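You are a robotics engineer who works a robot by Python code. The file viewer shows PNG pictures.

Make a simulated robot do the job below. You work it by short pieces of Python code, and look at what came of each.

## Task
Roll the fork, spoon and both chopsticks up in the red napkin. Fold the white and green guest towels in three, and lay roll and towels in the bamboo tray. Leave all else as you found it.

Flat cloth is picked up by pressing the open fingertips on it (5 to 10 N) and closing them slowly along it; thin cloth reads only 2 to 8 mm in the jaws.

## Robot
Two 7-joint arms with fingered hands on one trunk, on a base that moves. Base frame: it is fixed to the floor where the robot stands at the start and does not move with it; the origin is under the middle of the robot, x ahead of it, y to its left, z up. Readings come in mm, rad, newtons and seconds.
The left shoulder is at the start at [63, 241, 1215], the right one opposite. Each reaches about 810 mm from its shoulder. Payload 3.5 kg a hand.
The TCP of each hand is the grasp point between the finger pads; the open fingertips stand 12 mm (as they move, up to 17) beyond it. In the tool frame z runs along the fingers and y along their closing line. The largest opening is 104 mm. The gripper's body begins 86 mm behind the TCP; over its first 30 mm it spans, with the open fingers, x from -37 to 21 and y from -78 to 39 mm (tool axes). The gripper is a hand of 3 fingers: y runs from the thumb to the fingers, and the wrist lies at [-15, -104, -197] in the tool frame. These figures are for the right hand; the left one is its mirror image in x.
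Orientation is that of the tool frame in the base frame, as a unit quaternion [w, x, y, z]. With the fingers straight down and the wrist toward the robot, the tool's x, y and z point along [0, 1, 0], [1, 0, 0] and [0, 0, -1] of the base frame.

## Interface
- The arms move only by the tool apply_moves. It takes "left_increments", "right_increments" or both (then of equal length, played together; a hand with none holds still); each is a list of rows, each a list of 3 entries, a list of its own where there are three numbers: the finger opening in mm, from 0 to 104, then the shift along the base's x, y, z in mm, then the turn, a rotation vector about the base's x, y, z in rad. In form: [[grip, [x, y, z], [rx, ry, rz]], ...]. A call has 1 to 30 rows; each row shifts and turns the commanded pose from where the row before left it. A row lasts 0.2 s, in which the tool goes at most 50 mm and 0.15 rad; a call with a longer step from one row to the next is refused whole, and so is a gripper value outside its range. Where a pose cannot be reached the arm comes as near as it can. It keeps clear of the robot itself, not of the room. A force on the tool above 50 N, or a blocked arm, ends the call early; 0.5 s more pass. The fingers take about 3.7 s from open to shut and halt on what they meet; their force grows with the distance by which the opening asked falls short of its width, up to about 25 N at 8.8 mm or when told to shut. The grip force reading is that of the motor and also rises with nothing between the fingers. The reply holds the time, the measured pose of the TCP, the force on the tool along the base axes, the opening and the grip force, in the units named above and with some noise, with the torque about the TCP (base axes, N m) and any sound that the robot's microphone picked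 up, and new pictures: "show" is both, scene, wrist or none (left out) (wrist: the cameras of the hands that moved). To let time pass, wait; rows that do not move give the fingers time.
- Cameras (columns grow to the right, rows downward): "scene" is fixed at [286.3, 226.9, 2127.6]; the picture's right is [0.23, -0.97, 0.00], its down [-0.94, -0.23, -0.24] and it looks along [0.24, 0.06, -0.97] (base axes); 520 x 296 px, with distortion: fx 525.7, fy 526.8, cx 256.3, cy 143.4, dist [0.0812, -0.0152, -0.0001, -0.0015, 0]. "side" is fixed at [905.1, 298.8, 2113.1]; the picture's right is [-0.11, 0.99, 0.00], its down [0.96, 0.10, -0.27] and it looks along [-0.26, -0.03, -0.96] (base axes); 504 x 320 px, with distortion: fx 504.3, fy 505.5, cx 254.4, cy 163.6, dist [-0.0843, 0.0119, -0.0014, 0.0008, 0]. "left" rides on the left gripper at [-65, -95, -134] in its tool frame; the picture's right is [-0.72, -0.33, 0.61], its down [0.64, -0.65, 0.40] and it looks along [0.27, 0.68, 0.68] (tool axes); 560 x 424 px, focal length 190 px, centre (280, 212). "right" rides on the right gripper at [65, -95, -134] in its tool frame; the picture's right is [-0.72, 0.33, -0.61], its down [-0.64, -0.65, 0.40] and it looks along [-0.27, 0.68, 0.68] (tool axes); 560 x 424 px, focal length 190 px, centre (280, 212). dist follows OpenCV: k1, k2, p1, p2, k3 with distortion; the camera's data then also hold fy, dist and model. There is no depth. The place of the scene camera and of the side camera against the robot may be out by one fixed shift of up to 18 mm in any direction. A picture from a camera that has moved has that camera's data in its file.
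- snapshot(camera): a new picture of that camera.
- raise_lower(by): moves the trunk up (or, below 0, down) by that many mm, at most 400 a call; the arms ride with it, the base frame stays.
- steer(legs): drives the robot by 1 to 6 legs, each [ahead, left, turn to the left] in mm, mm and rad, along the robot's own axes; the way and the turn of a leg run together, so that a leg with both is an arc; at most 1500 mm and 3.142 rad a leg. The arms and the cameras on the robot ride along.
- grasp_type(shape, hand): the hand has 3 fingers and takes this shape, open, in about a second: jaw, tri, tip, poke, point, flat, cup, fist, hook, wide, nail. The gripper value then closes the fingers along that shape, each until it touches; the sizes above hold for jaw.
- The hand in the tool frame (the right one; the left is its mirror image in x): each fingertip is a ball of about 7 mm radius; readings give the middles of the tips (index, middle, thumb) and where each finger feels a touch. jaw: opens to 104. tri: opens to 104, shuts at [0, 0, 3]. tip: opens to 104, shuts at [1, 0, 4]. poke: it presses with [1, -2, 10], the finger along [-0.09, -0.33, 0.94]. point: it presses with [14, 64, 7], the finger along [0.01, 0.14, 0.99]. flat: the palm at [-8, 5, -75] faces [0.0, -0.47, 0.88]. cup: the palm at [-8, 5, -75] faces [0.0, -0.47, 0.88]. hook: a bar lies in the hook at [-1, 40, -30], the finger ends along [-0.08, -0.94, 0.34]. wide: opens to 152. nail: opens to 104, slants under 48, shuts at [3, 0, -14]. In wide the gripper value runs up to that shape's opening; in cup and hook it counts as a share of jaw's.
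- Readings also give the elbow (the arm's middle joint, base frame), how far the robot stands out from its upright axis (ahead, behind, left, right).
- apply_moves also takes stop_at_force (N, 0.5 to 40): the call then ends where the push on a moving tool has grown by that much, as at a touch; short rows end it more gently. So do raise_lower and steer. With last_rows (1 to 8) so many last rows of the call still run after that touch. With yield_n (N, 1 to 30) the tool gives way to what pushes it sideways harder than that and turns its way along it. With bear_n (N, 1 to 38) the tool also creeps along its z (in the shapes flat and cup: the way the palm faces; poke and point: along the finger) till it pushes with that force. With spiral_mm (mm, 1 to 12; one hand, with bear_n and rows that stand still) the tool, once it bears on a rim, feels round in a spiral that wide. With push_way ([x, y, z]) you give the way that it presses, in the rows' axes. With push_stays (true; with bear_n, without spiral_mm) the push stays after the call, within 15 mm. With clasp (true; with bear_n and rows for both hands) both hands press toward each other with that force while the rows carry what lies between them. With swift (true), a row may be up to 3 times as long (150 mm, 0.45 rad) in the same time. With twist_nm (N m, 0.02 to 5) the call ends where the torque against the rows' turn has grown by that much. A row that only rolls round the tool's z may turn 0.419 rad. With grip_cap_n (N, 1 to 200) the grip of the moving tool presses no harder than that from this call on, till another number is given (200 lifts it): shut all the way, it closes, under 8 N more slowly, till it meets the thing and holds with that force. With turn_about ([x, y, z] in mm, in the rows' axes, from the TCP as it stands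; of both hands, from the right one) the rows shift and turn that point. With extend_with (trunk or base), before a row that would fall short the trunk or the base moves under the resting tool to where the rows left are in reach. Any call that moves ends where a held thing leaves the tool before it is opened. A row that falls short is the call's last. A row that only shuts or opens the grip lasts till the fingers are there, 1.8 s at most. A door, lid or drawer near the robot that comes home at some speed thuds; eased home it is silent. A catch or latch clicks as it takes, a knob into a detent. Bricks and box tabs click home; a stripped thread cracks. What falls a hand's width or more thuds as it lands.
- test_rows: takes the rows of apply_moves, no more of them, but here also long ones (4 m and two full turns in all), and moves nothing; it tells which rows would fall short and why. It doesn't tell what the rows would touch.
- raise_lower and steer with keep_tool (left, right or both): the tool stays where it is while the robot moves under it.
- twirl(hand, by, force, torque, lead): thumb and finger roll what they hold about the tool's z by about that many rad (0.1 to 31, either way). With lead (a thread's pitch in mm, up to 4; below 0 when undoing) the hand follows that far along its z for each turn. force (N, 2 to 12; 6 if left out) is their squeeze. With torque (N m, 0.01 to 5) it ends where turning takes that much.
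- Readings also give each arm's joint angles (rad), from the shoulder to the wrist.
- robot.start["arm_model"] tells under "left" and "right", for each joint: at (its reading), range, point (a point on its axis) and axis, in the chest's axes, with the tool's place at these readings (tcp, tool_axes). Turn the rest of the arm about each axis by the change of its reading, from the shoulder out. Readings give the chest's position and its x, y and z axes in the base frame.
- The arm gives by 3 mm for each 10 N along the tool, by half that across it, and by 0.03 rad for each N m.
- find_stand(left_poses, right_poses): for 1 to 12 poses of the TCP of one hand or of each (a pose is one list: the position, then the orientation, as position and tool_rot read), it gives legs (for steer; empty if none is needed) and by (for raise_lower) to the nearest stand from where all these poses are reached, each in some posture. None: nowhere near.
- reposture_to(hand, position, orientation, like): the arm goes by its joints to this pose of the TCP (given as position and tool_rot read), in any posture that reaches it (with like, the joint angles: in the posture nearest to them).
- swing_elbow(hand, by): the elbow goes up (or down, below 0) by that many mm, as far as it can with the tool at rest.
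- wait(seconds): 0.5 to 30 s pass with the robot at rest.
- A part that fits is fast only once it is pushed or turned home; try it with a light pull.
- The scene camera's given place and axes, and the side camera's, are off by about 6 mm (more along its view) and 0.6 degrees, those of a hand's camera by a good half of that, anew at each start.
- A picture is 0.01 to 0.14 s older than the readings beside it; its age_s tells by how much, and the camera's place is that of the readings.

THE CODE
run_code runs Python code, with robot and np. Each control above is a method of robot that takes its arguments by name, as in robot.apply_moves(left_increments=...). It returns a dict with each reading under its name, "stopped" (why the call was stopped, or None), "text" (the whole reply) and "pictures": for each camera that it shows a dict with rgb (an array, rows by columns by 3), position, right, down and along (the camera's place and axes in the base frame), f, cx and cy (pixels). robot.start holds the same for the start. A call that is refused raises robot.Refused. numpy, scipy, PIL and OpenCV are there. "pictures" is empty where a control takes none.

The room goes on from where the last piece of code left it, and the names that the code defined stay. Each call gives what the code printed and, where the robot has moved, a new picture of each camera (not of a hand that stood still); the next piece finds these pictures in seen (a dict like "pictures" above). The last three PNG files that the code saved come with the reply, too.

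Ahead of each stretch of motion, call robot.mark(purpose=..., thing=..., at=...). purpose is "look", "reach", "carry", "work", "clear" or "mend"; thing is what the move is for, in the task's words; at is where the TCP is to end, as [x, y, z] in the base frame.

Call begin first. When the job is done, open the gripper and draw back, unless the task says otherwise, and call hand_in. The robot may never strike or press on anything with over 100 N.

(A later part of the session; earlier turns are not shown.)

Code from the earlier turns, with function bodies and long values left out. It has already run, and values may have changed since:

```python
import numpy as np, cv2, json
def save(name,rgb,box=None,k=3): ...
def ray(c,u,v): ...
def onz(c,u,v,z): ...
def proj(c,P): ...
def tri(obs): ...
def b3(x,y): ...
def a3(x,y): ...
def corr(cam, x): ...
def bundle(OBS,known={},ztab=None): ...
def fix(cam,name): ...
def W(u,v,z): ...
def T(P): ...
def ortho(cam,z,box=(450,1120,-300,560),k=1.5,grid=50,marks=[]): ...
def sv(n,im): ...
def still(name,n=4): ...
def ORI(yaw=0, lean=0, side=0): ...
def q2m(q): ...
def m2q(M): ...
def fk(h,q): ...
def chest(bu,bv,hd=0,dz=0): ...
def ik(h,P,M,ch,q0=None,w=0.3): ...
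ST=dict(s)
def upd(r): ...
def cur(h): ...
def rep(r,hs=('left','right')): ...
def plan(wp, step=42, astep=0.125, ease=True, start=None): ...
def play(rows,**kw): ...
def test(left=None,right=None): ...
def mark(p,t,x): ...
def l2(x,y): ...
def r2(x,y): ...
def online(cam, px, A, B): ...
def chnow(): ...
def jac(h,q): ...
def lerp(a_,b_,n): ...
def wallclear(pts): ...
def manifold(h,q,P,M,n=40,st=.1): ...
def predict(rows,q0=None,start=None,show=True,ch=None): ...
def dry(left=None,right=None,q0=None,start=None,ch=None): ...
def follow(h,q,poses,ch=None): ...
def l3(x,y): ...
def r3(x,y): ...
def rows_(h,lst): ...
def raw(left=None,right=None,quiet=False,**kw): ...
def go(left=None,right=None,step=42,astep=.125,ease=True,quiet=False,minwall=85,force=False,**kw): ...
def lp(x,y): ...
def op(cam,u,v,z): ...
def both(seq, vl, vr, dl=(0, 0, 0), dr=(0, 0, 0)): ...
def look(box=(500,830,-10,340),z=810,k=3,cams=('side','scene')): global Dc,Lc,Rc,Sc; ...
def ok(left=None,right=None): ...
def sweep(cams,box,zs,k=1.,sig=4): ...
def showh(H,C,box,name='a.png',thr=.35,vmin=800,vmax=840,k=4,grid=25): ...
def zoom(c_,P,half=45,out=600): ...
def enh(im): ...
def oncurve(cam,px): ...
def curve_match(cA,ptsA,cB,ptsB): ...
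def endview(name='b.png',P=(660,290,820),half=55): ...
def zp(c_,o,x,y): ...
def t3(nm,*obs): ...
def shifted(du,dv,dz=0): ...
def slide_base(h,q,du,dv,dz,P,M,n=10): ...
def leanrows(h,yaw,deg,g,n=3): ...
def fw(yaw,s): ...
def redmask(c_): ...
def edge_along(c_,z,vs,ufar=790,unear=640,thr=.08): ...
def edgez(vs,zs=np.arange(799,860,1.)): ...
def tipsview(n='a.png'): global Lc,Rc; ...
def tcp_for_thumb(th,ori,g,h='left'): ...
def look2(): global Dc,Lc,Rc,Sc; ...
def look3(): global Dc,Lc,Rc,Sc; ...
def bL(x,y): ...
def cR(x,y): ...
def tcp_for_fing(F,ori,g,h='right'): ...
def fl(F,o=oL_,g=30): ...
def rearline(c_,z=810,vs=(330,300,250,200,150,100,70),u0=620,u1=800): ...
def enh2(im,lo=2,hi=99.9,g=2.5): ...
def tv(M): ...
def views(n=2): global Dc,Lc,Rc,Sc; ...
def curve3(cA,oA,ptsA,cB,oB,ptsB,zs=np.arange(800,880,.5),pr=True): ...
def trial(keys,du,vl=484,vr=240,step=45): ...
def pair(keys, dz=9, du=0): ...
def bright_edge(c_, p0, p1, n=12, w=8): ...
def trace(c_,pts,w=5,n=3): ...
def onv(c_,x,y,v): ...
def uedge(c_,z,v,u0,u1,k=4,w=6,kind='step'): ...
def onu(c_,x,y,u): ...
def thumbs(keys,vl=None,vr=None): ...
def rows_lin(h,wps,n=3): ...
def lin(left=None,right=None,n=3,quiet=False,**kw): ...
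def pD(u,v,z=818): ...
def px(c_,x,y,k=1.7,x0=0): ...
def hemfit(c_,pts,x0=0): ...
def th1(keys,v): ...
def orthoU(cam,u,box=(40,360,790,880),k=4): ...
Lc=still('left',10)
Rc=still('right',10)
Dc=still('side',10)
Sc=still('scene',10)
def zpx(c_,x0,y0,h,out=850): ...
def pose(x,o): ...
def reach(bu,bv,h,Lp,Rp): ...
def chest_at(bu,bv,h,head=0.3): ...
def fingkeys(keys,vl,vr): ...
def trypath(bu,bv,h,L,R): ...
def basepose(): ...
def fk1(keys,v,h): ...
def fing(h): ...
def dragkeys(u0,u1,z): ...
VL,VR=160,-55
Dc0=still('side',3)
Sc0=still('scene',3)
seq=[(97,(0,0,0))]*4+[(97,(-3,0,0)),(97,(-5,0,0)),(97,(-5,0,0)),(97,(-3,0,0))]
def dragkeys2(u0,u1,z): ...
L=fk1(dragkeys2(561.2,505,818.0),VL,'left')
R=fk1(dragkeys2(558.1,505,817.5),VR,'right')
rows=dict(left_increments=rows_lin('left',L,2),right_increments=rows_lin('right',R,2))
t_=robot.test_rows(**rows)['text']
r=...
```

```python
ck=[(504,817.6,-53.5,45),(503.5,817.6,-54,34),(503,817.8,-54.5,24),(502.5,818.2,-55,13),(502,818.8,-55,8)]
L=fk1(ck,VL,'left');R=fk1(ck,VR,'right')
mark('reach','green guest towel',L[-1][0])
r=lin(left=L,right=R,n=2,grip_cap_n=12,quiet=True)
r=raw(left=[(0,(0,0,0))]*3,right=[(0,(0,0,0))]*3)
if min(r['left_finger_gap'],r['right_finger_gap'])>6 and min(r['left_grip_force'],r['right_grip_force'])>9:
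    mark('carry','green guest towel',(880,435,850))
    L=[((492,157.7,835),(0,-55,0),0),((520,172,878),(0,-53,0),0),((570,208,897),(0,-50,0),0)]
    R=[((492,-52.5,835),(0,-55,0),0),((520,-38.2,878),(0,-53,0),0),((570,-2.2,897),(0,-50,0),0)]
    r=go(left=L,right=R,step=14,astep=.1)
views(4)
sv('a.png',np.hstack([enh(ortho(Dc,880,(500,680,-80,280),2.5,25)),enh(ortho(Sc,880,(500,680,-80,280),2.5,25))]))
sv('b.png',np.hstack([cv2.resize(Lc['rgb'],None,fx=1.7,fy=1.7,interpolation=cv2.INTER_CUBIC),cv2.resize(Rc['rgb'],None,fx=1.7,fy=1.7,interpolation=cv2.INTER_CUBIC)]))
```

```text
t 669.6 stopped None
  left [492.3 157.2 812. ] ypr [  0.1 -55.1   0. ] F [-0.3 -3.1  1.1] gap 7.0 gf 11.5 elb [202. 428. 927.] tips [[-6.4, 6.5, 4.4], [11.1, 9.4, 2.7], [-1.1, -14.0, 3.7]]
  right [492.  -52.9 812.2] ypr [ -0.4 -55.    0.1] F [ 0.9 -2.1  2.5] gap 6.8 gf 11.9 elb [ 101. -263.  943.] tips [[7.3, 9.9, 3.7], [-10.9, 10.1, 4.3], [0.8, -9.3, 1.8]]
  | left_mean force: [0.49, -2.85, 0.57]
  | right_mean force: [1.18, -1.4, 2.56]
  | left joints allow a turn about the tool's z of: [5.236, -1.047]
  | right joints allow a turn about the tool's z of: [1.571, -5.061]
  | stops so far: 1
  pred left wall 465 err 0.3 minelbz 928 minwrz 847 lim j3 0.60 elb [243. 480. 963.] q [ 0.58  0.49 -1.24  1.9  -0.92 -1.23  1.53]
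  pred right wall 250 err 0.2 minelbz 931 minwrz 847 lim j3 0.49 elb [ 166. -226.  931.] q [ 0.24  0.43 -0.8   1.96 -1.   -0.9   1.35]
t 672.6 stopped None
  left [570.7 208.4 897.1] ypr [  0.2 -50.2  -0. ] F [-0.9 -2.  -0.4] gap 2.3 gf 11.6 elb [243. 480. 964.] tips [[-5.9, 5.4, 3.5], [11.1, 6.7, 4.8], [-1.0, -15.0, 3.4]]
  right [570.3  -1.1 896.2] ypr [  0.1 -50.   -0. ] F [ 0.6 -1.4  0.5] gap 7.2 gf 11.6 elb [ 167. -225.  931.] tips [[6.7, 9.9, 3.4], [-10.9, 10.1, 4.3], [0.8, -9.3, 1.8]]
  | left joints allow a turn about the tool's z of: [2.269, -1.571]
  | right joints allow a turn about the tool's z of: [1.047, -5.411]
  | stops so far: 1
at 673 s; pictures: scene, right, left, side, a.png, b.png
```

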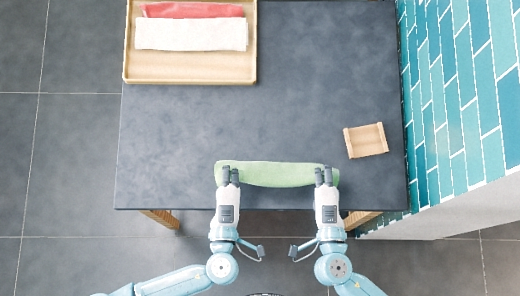

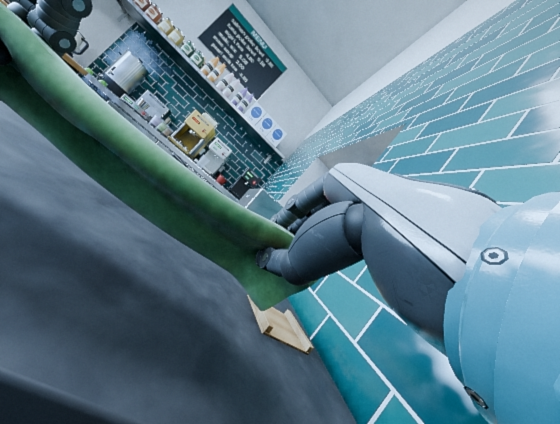

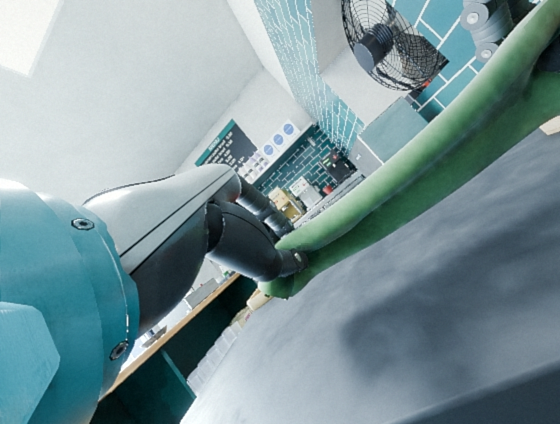

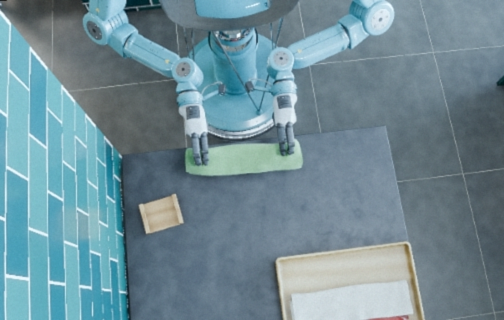

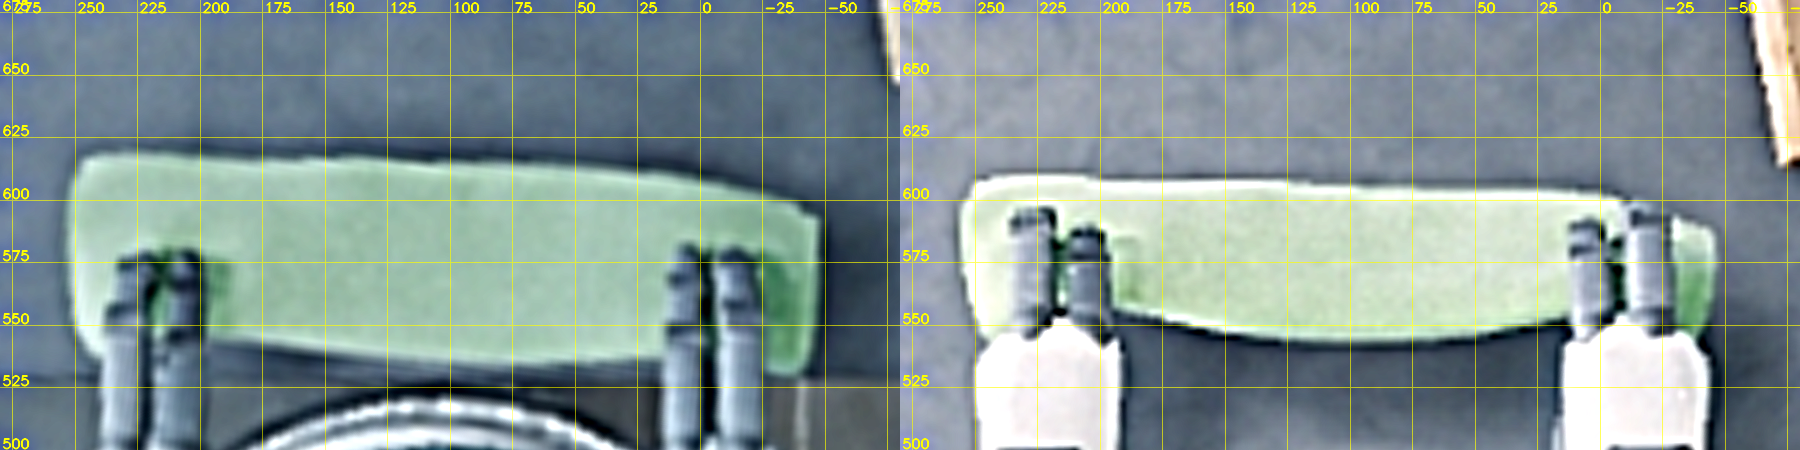

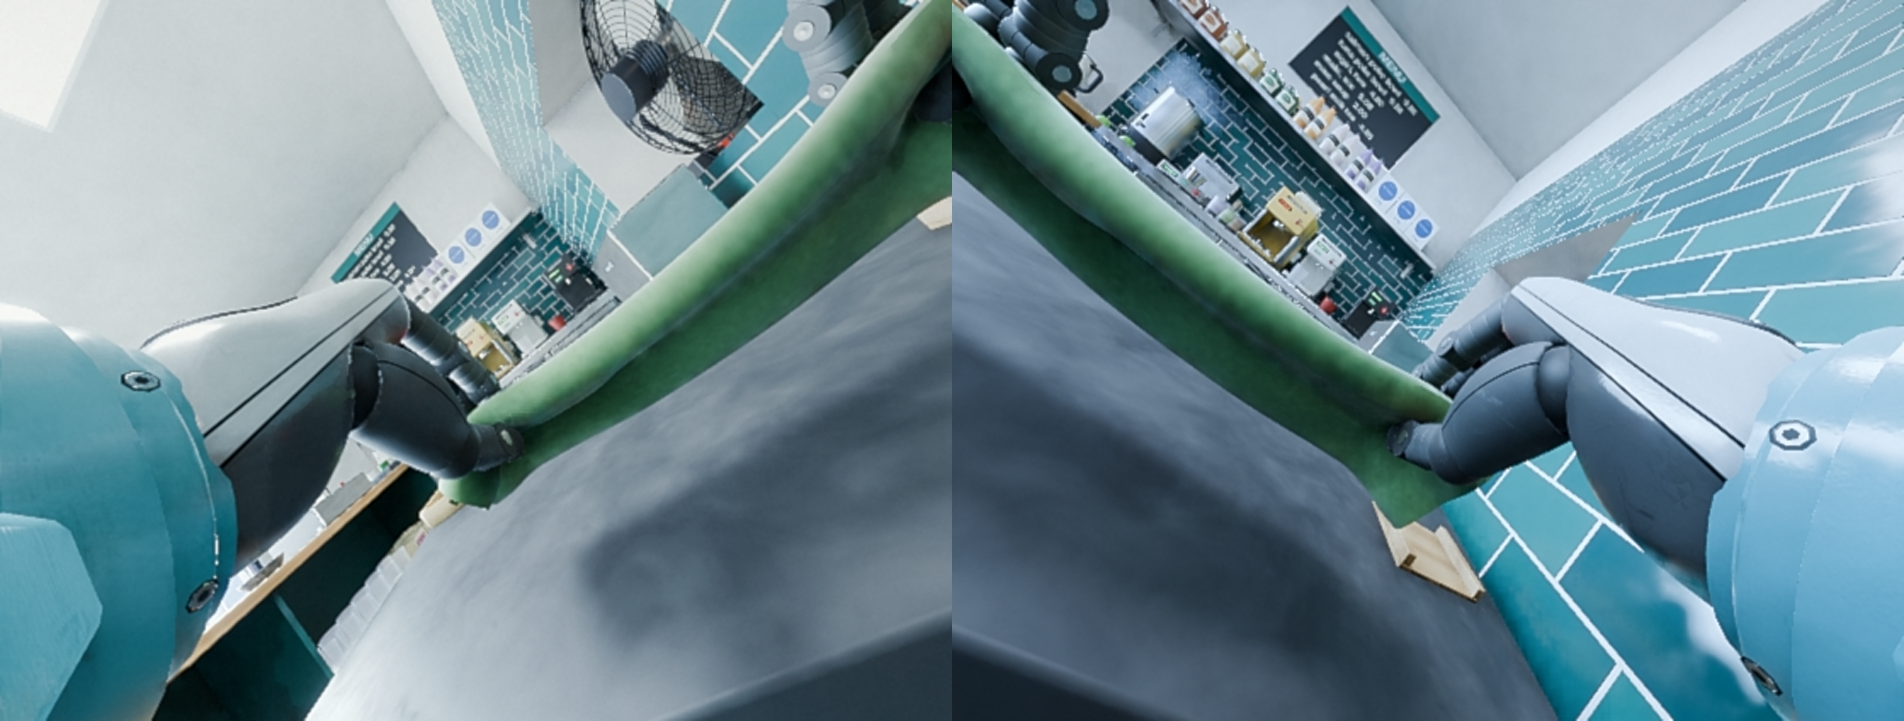

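```python
r=upd(robot.steer(legs=[[170,210,0]]));rep(r);print(basepose())
L=[((820,431,897),(0,-45,0),0),((885,435.5,885),(0,-41,0),0),((902,435.5,862),(0,-39,0),0)]
R=[((820,221,897),(0,-45,0),0),((885,225,885),(0,-41,0),0),((902,225,862),(0,-39,0),0)]
r=go(left=L,right=R,step=16,astep=.1)
views(4)
sv('a.png',np.hstack([enh(ortho(Dc,822,(800,1090,150,510),2.5,25)),enh2(ortho(Sc,822,(800,1090,150,510),2.5,25),g=2)]))
sv('b.png',np.hstack([cv2.resize(Lc['rgb'],None,fx=1.7,fy=1.7,interpolation=cv2.INTER_CUBIC),cv2.resize(Rc['rgb'],None,fx=1.7,fy=1.7,interpolation=cv2.INTER_CUBIC)]))
```

```text
t 675.3 stopped None
  left [736.9 408.8 896.8] ypr [ -0.3 -50.1  -0.1] F [-0.3 -2.  -1.3] gap 2.3 gf 11.9 elb [412. 683. 964.] tips [[-5.9, 5.4, 3.5], [11.4, 6.6, 4.1], [-1.0, -15.0, 3.4]]
  right [735.1 199.6 896.2] ypr [ -0.4 -49.9  -0. ] F [ 0.5 -1.3  0.7] gap 7.2 gf 11.7 elb [330. -21. 931.] tips [[6.7, 9.9, 3.4], [-10.9, 10.1, 4.3], [0.8, -9.3, 1.8]]
  | stops so far: 1
(array([215.6, 326.2,   0. ]), np.float64(-0.35), array([ 258.,  326., 1212.]))
  pred left wall 666 err 0.2 minelbz 966 minwrz 945 lim j3 0.63 elb [ 494.  635. 1007.] q [ 0.9   0.32 -1.14  1.24 -0.54 -0.81  1.53]
  pred right wall 266 err 0.2 minelbz 931 minwrz 945 lim j1 0.56 elb [464.  56. 974.] q [ 0.73  0.16 -0.79  1.21 -0.65 -0.68  1.25]
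t 678.8 stopped None
  left [902.5 435.5 862.3] ypr [ -0.  -39.2   0. ] F [-1.2 -2.7 -0.1] gap 1.3 gf 11.6 elb [ 492.  633. 1005.] tips [[-6.1, 4.9, 3.6], [11.7, 6.2, 3.3], [-1.0, -15.0, 3.4]]
  right [902.2 225.2 862.2] ypr [  0.3 -39.2  -0.1] F [ 0.3 -0.7  0.4] gap 6.5 gf 12.4 elb [463.  58. 973.] tips [[6.7, 9.9, 3.4], [-10.6, 8.5, 4.1], [1.0, -11.3, 2.6]]
  | left joints allow a turn about the tool's z of: [2.269, -1.571]
  | right joints allow a turn about the tool's z of: [1.571, -2.094]
  | stops so far: 1
at 679 s; pictures: scene, right, left, side, a.png, b.png
```

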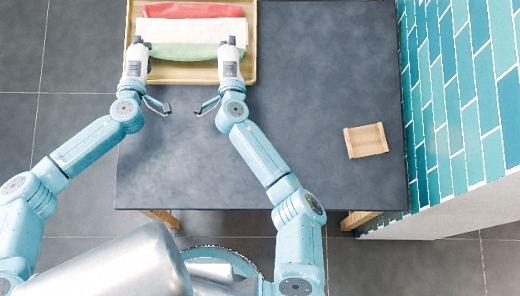

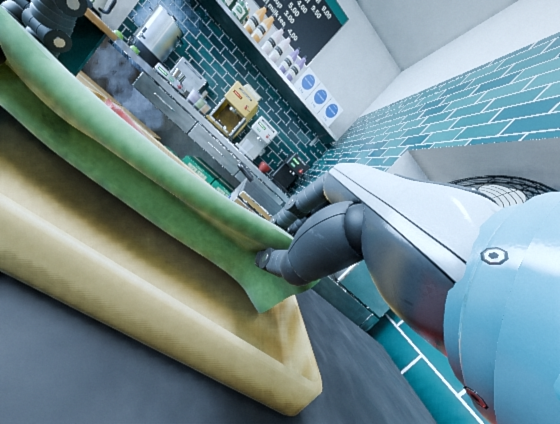

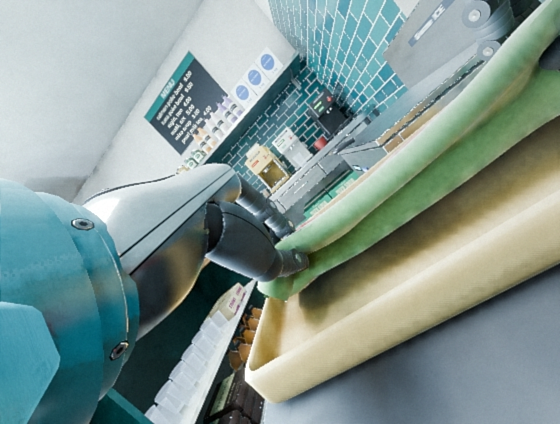

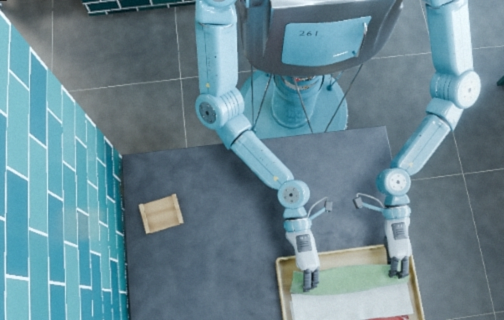

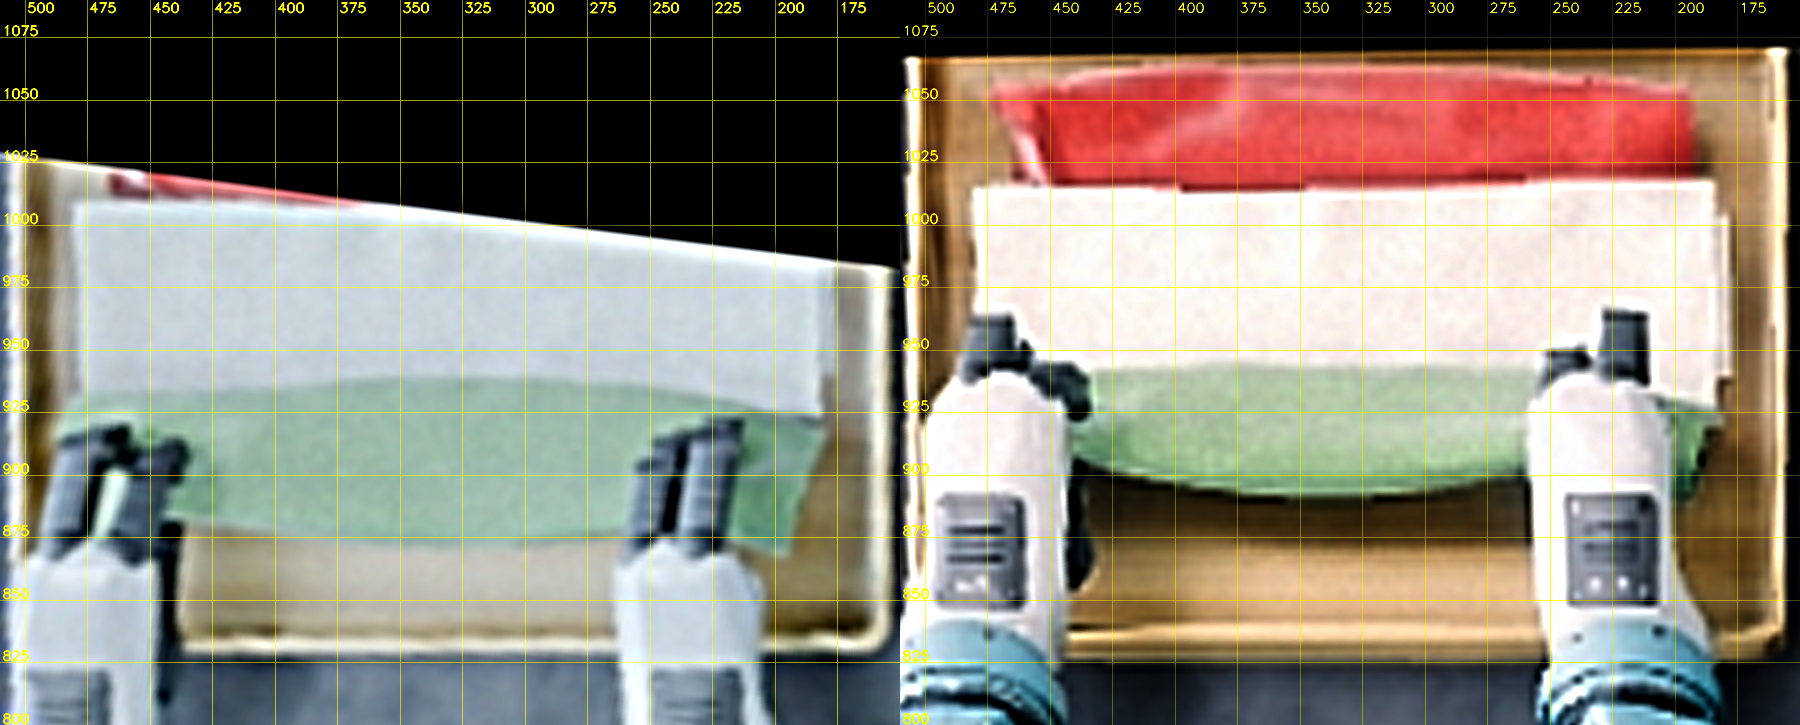

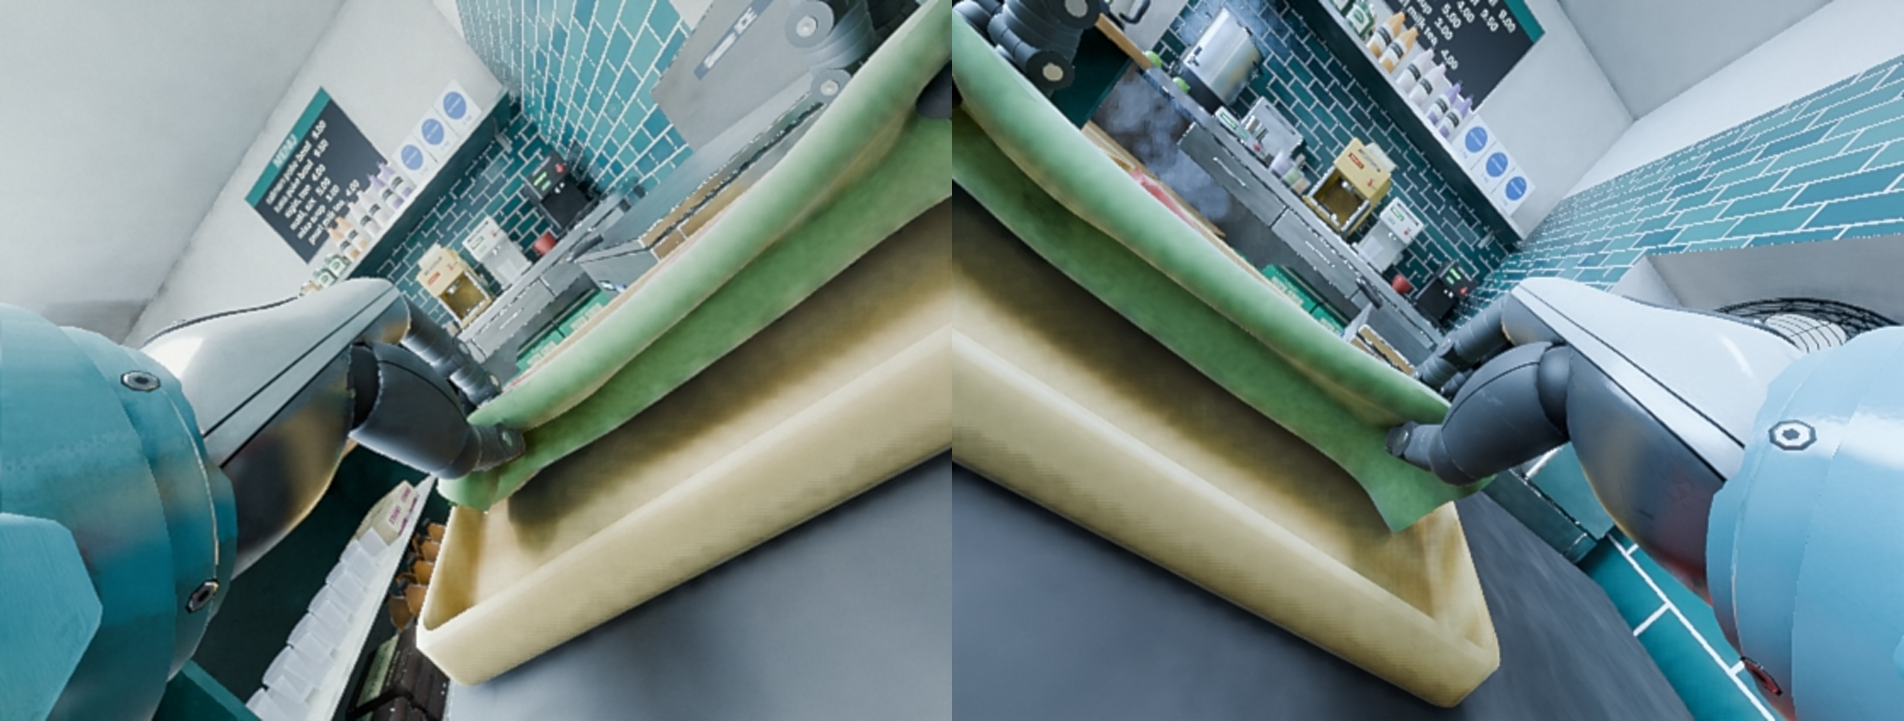

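```python
rk=[(901,853,-37),(896,847,-33),(889,845,-30)]
r=go(left=[((u,435,z),(0,l,0),0) for u,z,l in rk],right=[((u,224.5,z),(0,l,0),0) for u,z,l in rk],step=6,astep=.06)
views(4)
sv('a.png',np.hstack([enh(ortho(Dc,822,(800,1090,150,510),2.5,25)),enh2(ortho(Sc,822,(800,1090,150,510),2.5,25),g=2)]))
sv('b.png',np.hstack([cv2.resize(Lc['rgb'],None,fx=1.7,fy=1.7,interpolation=cv2.INTER_CUBIC),cv2.resize(Rc['rgb'],None,fx=1.7,fy=1.7,interpolation=cv2.INTER_CUBIC)]))
```

```text
pred left wall 688 err 0.1 minelbz 1006 minwrz 948 lim j1 0.71 elb [ 498.  638. 1013.] q [ 0.92  0.33 -1.14  1.27 -0.28 -0.85  1.35]
  pred right wall 290 err 0.1 minelbz 974 minwrz 948 lim j1 0.56 elb [470.  51. 979.] q [ 0.76  0.18 -0.81  1.24 -0.38 -0.77  1.07]
t 680.3 stopped None
  left [888.9 434.7 844.5] ypr [  0.1 -30.   -0.2] F [-0.9 -2.   0.2] gap 1.3 gf 11.9 elb [ 499.  638. 1014.] tips [[-6.1, 4.9, 3.6], [10.8, 5.5, 2.1], [-1.3, -15.6, 4.4]]
  right [888.4 224.5 844.3] ypr [ -0.3 -30.    0. ] F [ 0.6 -0.8  0.4] gap 5.9 gf 12.3 elb [469.  53. 978.] tips [[7.1, 9.0, 3.4], [-10.6, 8.5, 4.1], [1.9, -11.2, 2.9]]
  | left joints allow a turn about the tool's z of: [1.92, -1.396]
  | right joints allow a turn about the tool's z of: [1.396, -0.873]
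  | stops so far: 1
at 680 s; pictures: scene, right, left, side, a.png, b.png
```

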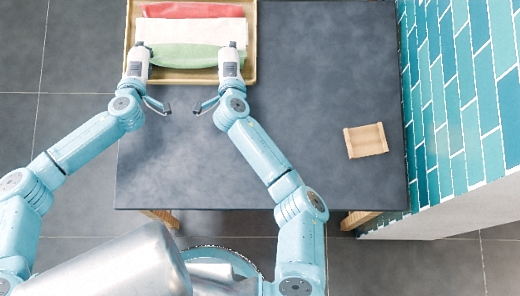

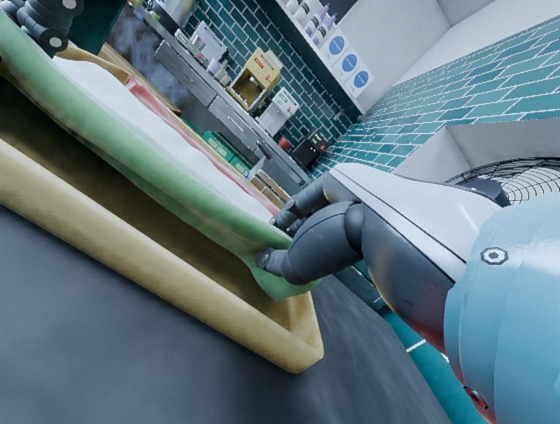

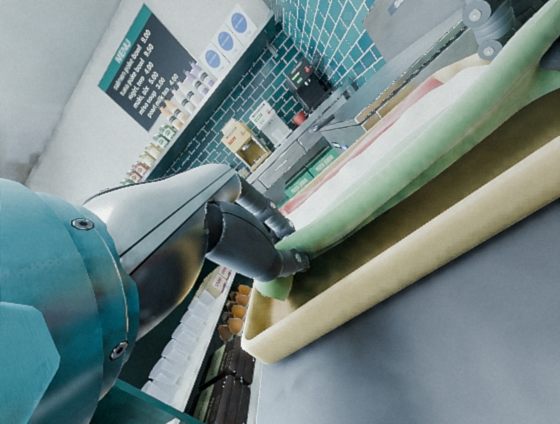

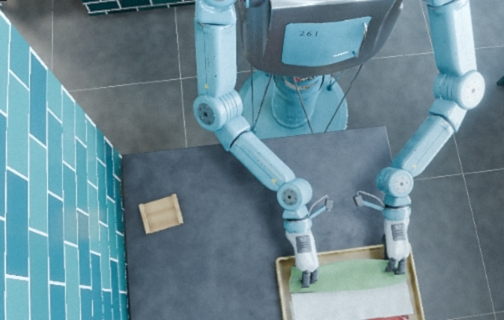

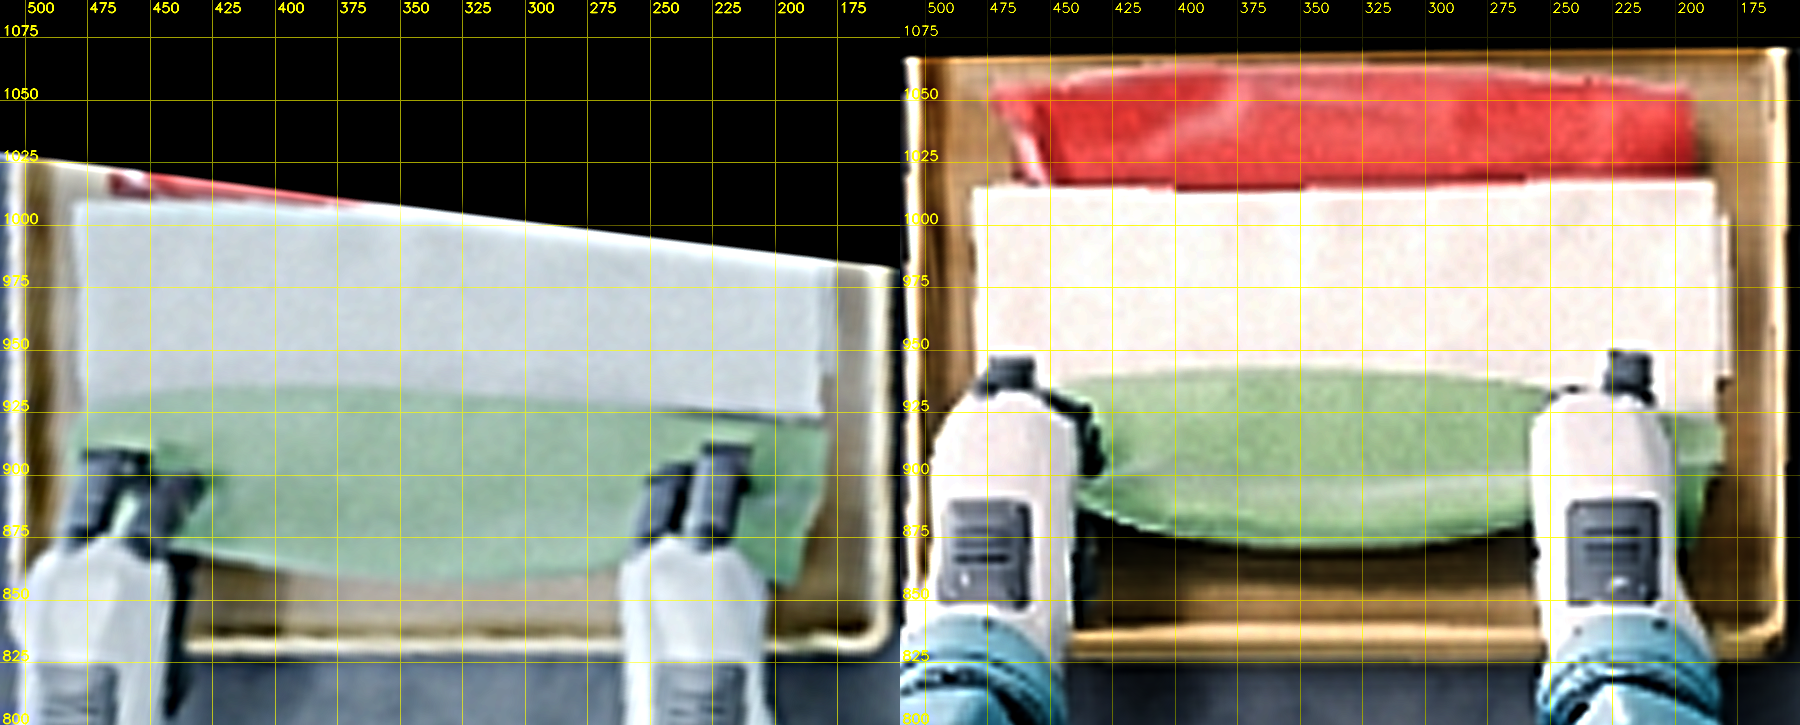

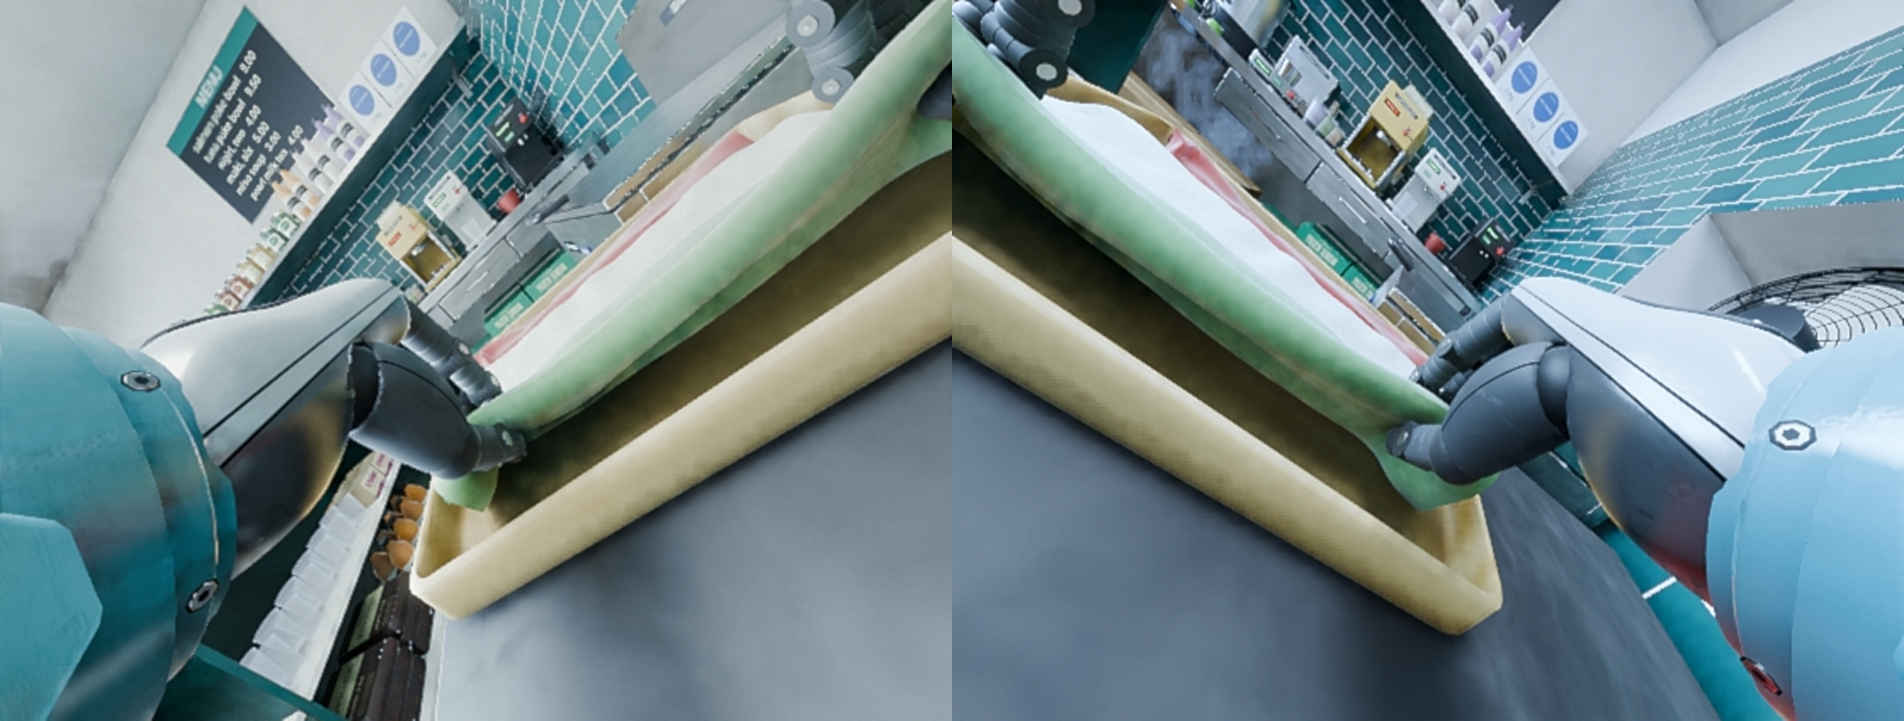

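```python
mark('clear','green guest towel',(856,435,860))
rk=[(888,847,-27,14),(886,850,-23,24),(880,853.5,-20,30),(868,856,-19,30),(856,859,-18,30)]
L=[((u,435,z),(0,l,0),g) for u,z,l,g in rk];R=[((u,224.5,z),(0,l,0),g) for u,z,l,g in rk]
rows=dict(left_increments=rows_lin('left',L,2),right_increments=rows_lin('right',R,2));predict(rows);t_=robot.test_rows(**rows)['text'];print(t_)
if 'every row is in reach' in t_:
    r=lin(left=L,right=R,n=2,stop_at_force=3.5)
    print(fing('left'),fing('right'))
    views(4)
    sv('a.png',np.hstack([enh(ortho(Dc,822,(800,1090,150,510),2.5,25)),enh2(ortho(Sc,822,(800,1090,150,510),2.5,25),g=2)]))
    sv('b.png',np.hstack([cv2.resize(Lc['rgb'],None,fx=1.7,fy=1.7,interpolation=cv2.INTER_CUBIC),cv2.resize(Rc['rgb'],None,fx=1.7,fy=1.7,interpolation=cv2.INTER_CUBIC)]))
```

```text
pred left wall 688 err 0.3 minelbz 1017 minwrz 969 lim j1 0.74 elb [ 508.  657. 1032.] q [ 0.99  0.4  -1.16  1.44  0.08 -1.05  1.16]
  pred right wall 275 err 0.3 minelbz 981 minwrz 969 lim j1 0.58 elb [477.  37. 988.] q [ 0.79  0.23 -0.81  1.41 -0.06 -1.05  0.86]
every row is in reach
left fingertips at the last pose, as now bent (base frame): [[740.0, 616.0, 857.0], [737.0, 633.0, 858.0], [719.0, 616.0, 850.0]]
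right fingertips at the last pose, as now bent (base frame): [[789.0, 424.0, 858.0], [794.0, 406.0, 858.0], [772.0, 413.0, 853.0]]
t 682.9 stopped None
  left [856.1 435.2 859.1] ypr [ -0.  -17.9   0.1] F [-1.1 -0.7  0.1] gap 28.9 gf 0.0 elb [ 506.  655. 1031.] tips [[-6.1, 22.1, 3.9], [11.4, 22.2, 4.2], [0.3, -23.1, 2.6]]
  right [856.  223.3 859.1] ypr [  0.2 -17.9  -0.1] F [-0.  -0.5 -0.2] gap 28.9 gf 0.0 elb [479.  34. 991.] tips [[6.0, 21.6, 3.8], [-10.8, 22.3, 3.7], [-0.3, -23.6, 3.2]]
  | left joints allow a turn about the tool's z of: [0.873, -1.571]
  | right joints allow a turn about the tool's z of: [1.396, -1.745]
  | stops so far: 1
(array([878.4, 437.9, 862.1]), array([834.9, 435.5, 849.5])) (array([878.1, 220.9, 862.3]), array([834.6, 222.9, 848.8]))
at 683 s; pictures: scene, right, left, side, a.png, b.png
```

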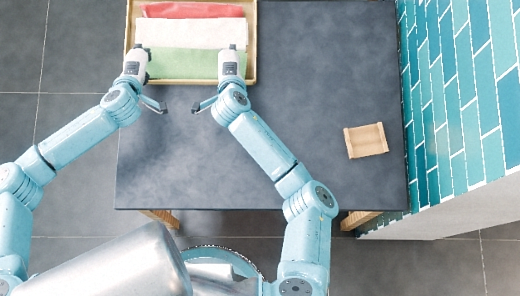

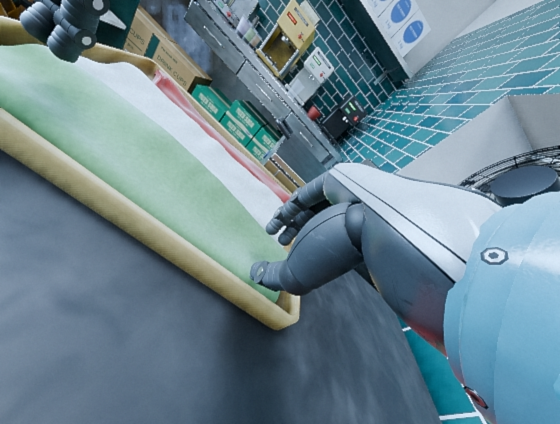

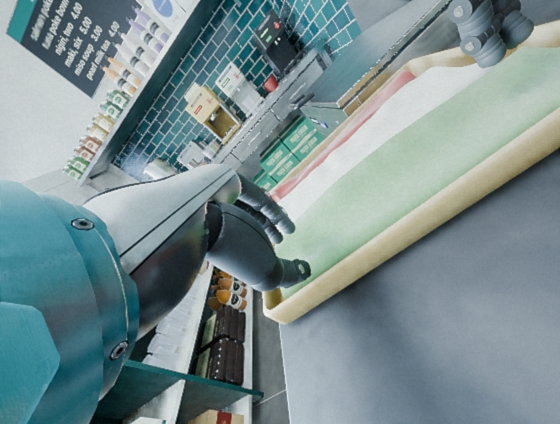

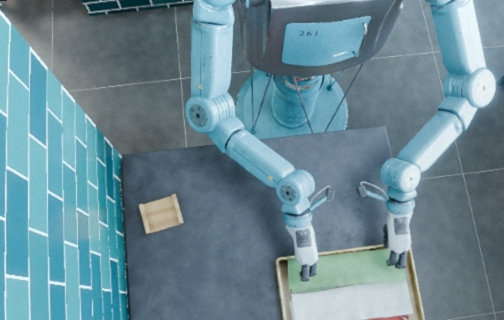

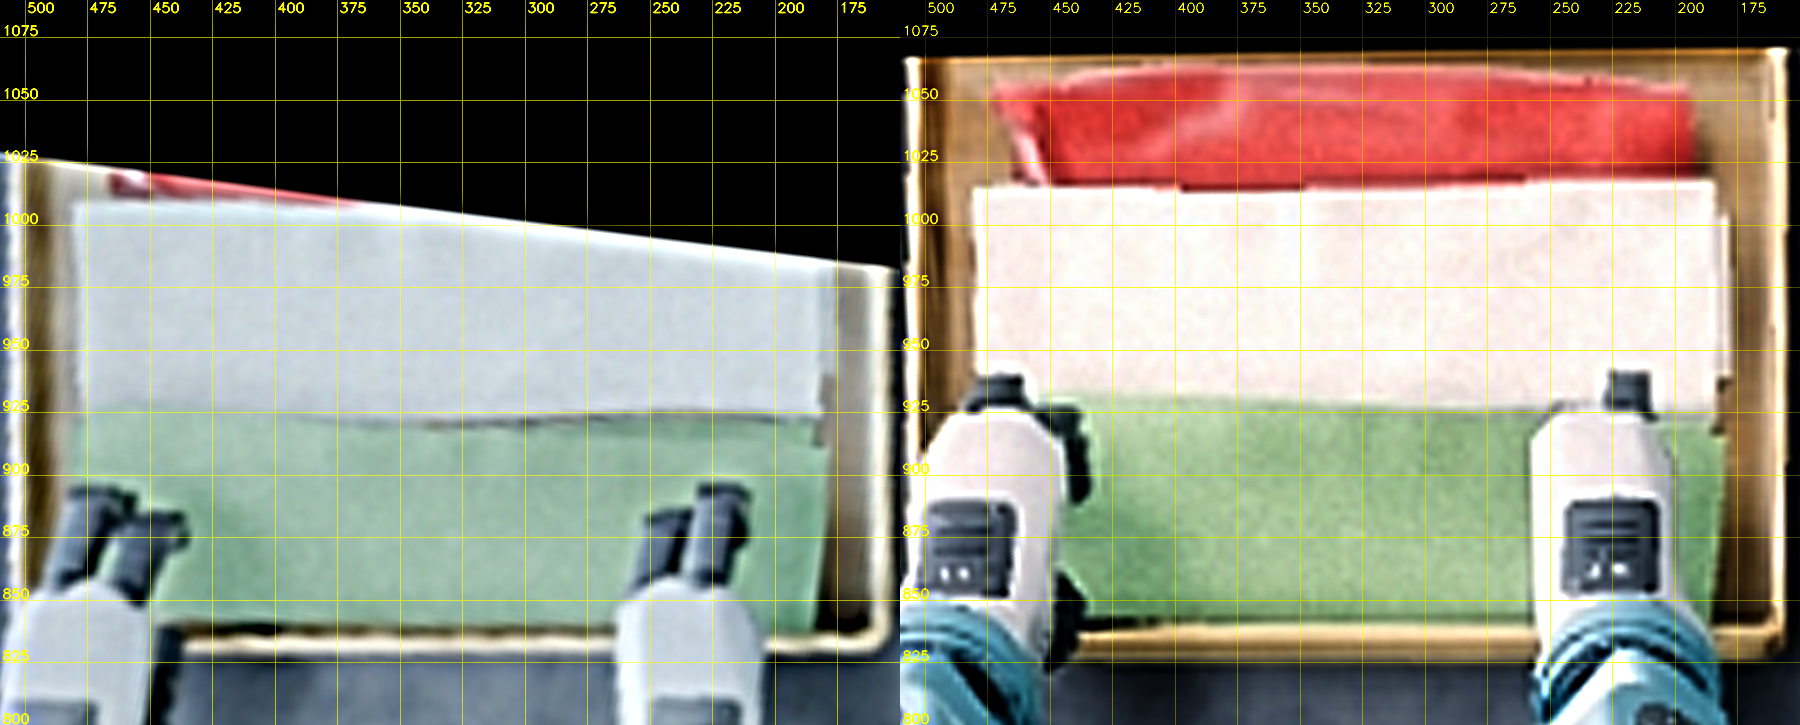

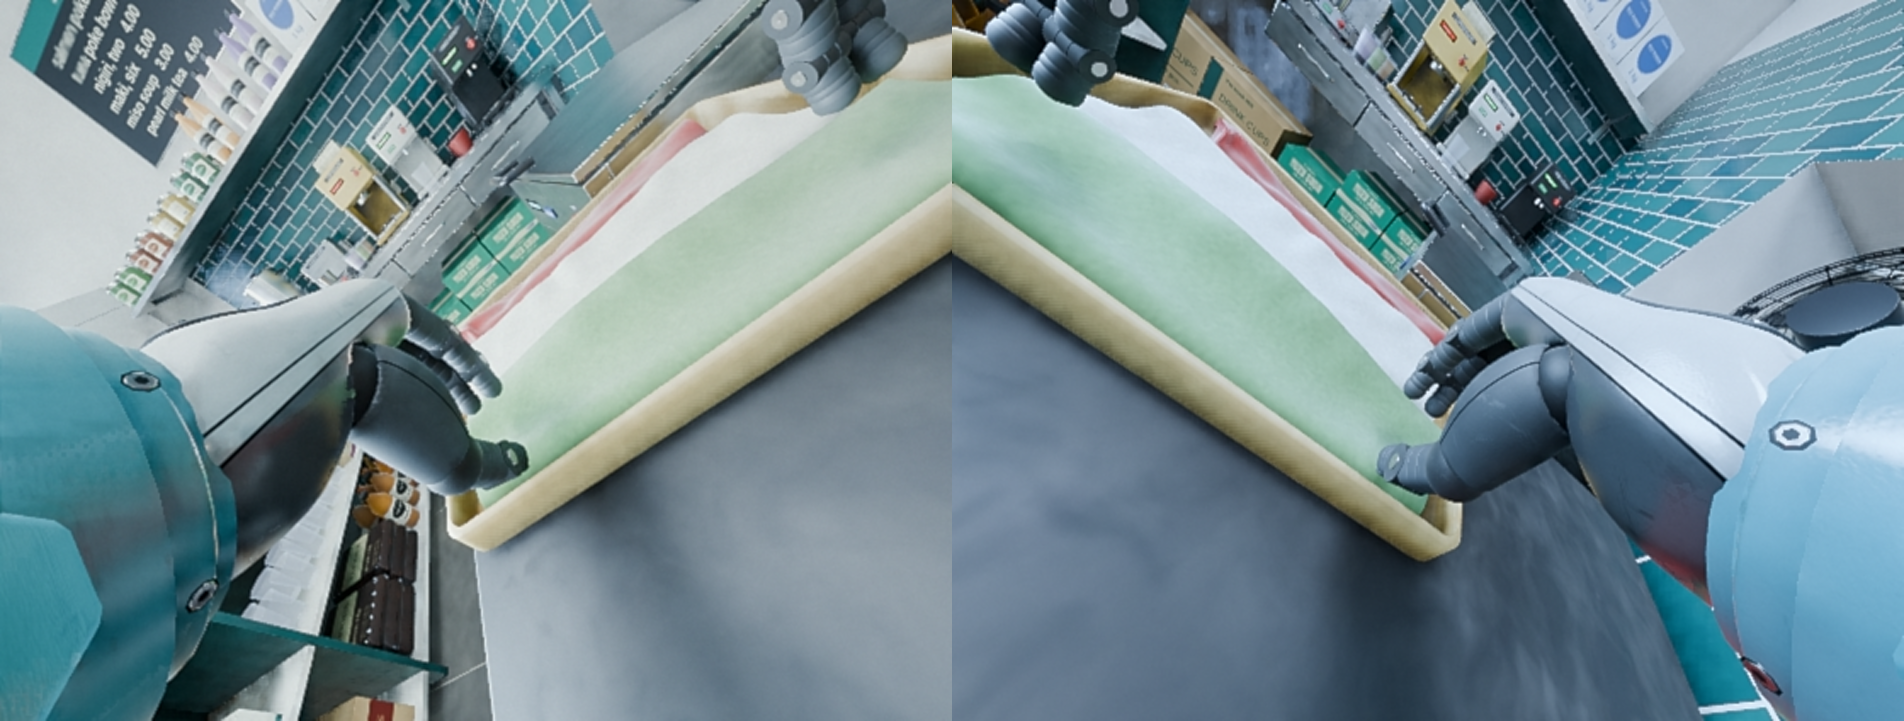

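```python
for nm,c_,x0,pts in(('L',Lc,0,[(510,372),(560,315),(620,268),(700,212),(780,155)]),('R',Rc,952,[(1400,388),(1350,335),(1280,272),(1200,200),(1130,148)])):
    for p in pts: o=px(c_,*p,x0=x0);print(nm,p,[onu(*o,u).round(0).tolist() for u in(905,915,922)])
for nm,c_,x0,pts in(('Lw',Lc,0,[(490,335),(560,258),(640,195),(700,138)]),):
    for p in pts: o=px(c_,*p,x0=x0);print(nm,p,[onu(*o,u).round(0).tolist() for u in(1000,1010)])
```

```text
L (510, 372) [[905.0, 422.0, 844.0], [915.0, 425.0, 838.0], [922.0, 427.0, 833.0]]
L (560, 315) [[905.0, 373.0, 853.0], [915.0, 373.0, 847.0], [922.0, 373.0, 843.0]]
L (620, 268) [[905.0, 330.0, 850.0], [915.0, 328.0, 844.0], [922.0, 326.0, 840.0]]
L (700, 212) [[905.0, 280.0, 844.0], [915.0, 275.0, 838.0], [922.0, 272.0, 834.0]]
L (780, 155) [[905.0, 236.0, 839.0], [915.0, 228.0, 833.0], [922.0, 223.0, 828.0]]
R (1400, 388) [[905.0, 226.0, 839.0], [915.0, 223.0, 832.0], [922.0, 221.0, 827.0]]
R (1350, 335) [[905.0, 275.0, 845.0], [915.0, 274.0, 838.0], [922.0, 274.0, 834.0]]
R (1280, 272) [[905.0, 329.0, 846.0], [915.0, 331.0, 840.0], [922.0, 333.0, 836.0]]
R (1200, 200) [[905.0, 381.0, 848.0], [915.0, 387.0, 842.0], [922.0, 391.0, 837.0]]
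R (1130, 148) [[905.0, 420.0, 844.0], [915.0, 427.0, 838.0], [922.0, 432.0, 833.0]]
Lw (490, 335) [[1000.0, 433.0, 830.0], [1010.0, 435.0, 826.0]]
Lw (560, 258) [[1000.0, 341.0, 840.0], [1010.0, 340.0, 836.0]]
Lw (640, 195) [[1000.0, 264.0, 833.0], [1010.0, 260.0, 829.0]]
Lw (700, 138) [[1000.0, 210.0, 835.0], [1010.0, 204.0, 830.0]]
at 683 s; pictures: none, as the robot has not moved
```

```python
mark('work','green guest towel',(882,352,832))
L=[((868,400,872),(0,-10,0),30),((881,356,866),(0,-2,0),30),((882,352,848),(0,-1,0),30)]
R=[((830,190,890),(0,-18,0),40),((770,150,930),(0,-18,0),60),((740,140,945),(0,-18,0),60)]
r=go(left=L,right=R,step=20,astep=.1)
r=go(left=[((882,352,831.5),(0,-1,0),30)],step=6,stop_at_force=3.5)
views(3)
sv('a.png',np.hstack([enh(ortho(Dc,822,(800,1090,150,510),2.5,25)),enh2(ortho(Sc,822,(800,1090,150,510),2.5,25),g=2)]))
a,oa=zoom(Rc,(920,250,820),90,850)
sv('b.png',np.hstack([cv2.resize(Lc['rgb'],None,fx=2,fy=2,interpolation=cv2.INTER_CUBIC)[:848],enh(a)[:848]]))
```

```text
pred left wall 605 err 0.3 minelbz 1035 minwrz 1023 lim j1 0.38 elb [ 550.  531. 1079.] q [ 1.2  -0.03 -1.12  0.77  0.42 -1.03  0.87]
  pred right wall 178 err 0.3 minelbz 990 minwrz 1021 lim j3 0.36 elb [416. -76. 995.] q [ 0.62  0.62 -0.68  2.16  0.13 -1.4   0.85]
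t 685.3 stopped None
  left [881.7 351.7 848.2] ypr [-0.1 -1.1  0. ] F [-0.4  0.8  1.2] gap 28.9 gf 0.1 elb [ 550.  532. 1079.] tips [[-6.1, 22.1, 3.9], [11.4, 22.2, 4.2], [0.3, -23.1, 2.6]]
  right [739.9 140.7 945.4] ypr [  0.2 -18.   -0.2] F [ 0.1 -0.1  0.2] gap 58.5 gf 0.0 elb [416. -76. 995.] tips [[6.2, 36.8, 4.2], [-11.6, 37.2, 4.0], [-0.5, -38.8, 2.7]]
  | left joints allow a turn about the tool's z of: [0.698, -0.349]
  | right joints allow a turn about the tool's z of: [1.396, -4.189]
  | stops so far: 1
  pred left wall 605 err 0.1 minelbz 1076 minwrz 1027 lim j1 0.35 elb [ 548.  524. 1076.] q [ 1.19 -0.05 -1.14  0.71  0.42 -0.97  0.87]
t 686.6 stopped None
  left [882.  351.9 830.9] ypr [-0.1 -0.6  0. ] F [-0.9  1.3  1.2] gap 28.9 gf 0.1 elb [ 552.  526. 1084.] tips [[-6.1, 22.1, 3.9], [11.4, 22.2, 4.2], [0.3, -23.1, 2.6]]
  | left joints allow a turn about the tool's z of: [0.524, -0.349]
  | stops so far: 1
at 687 s; pictures: scene, right, left, side, a.png, b.png
```

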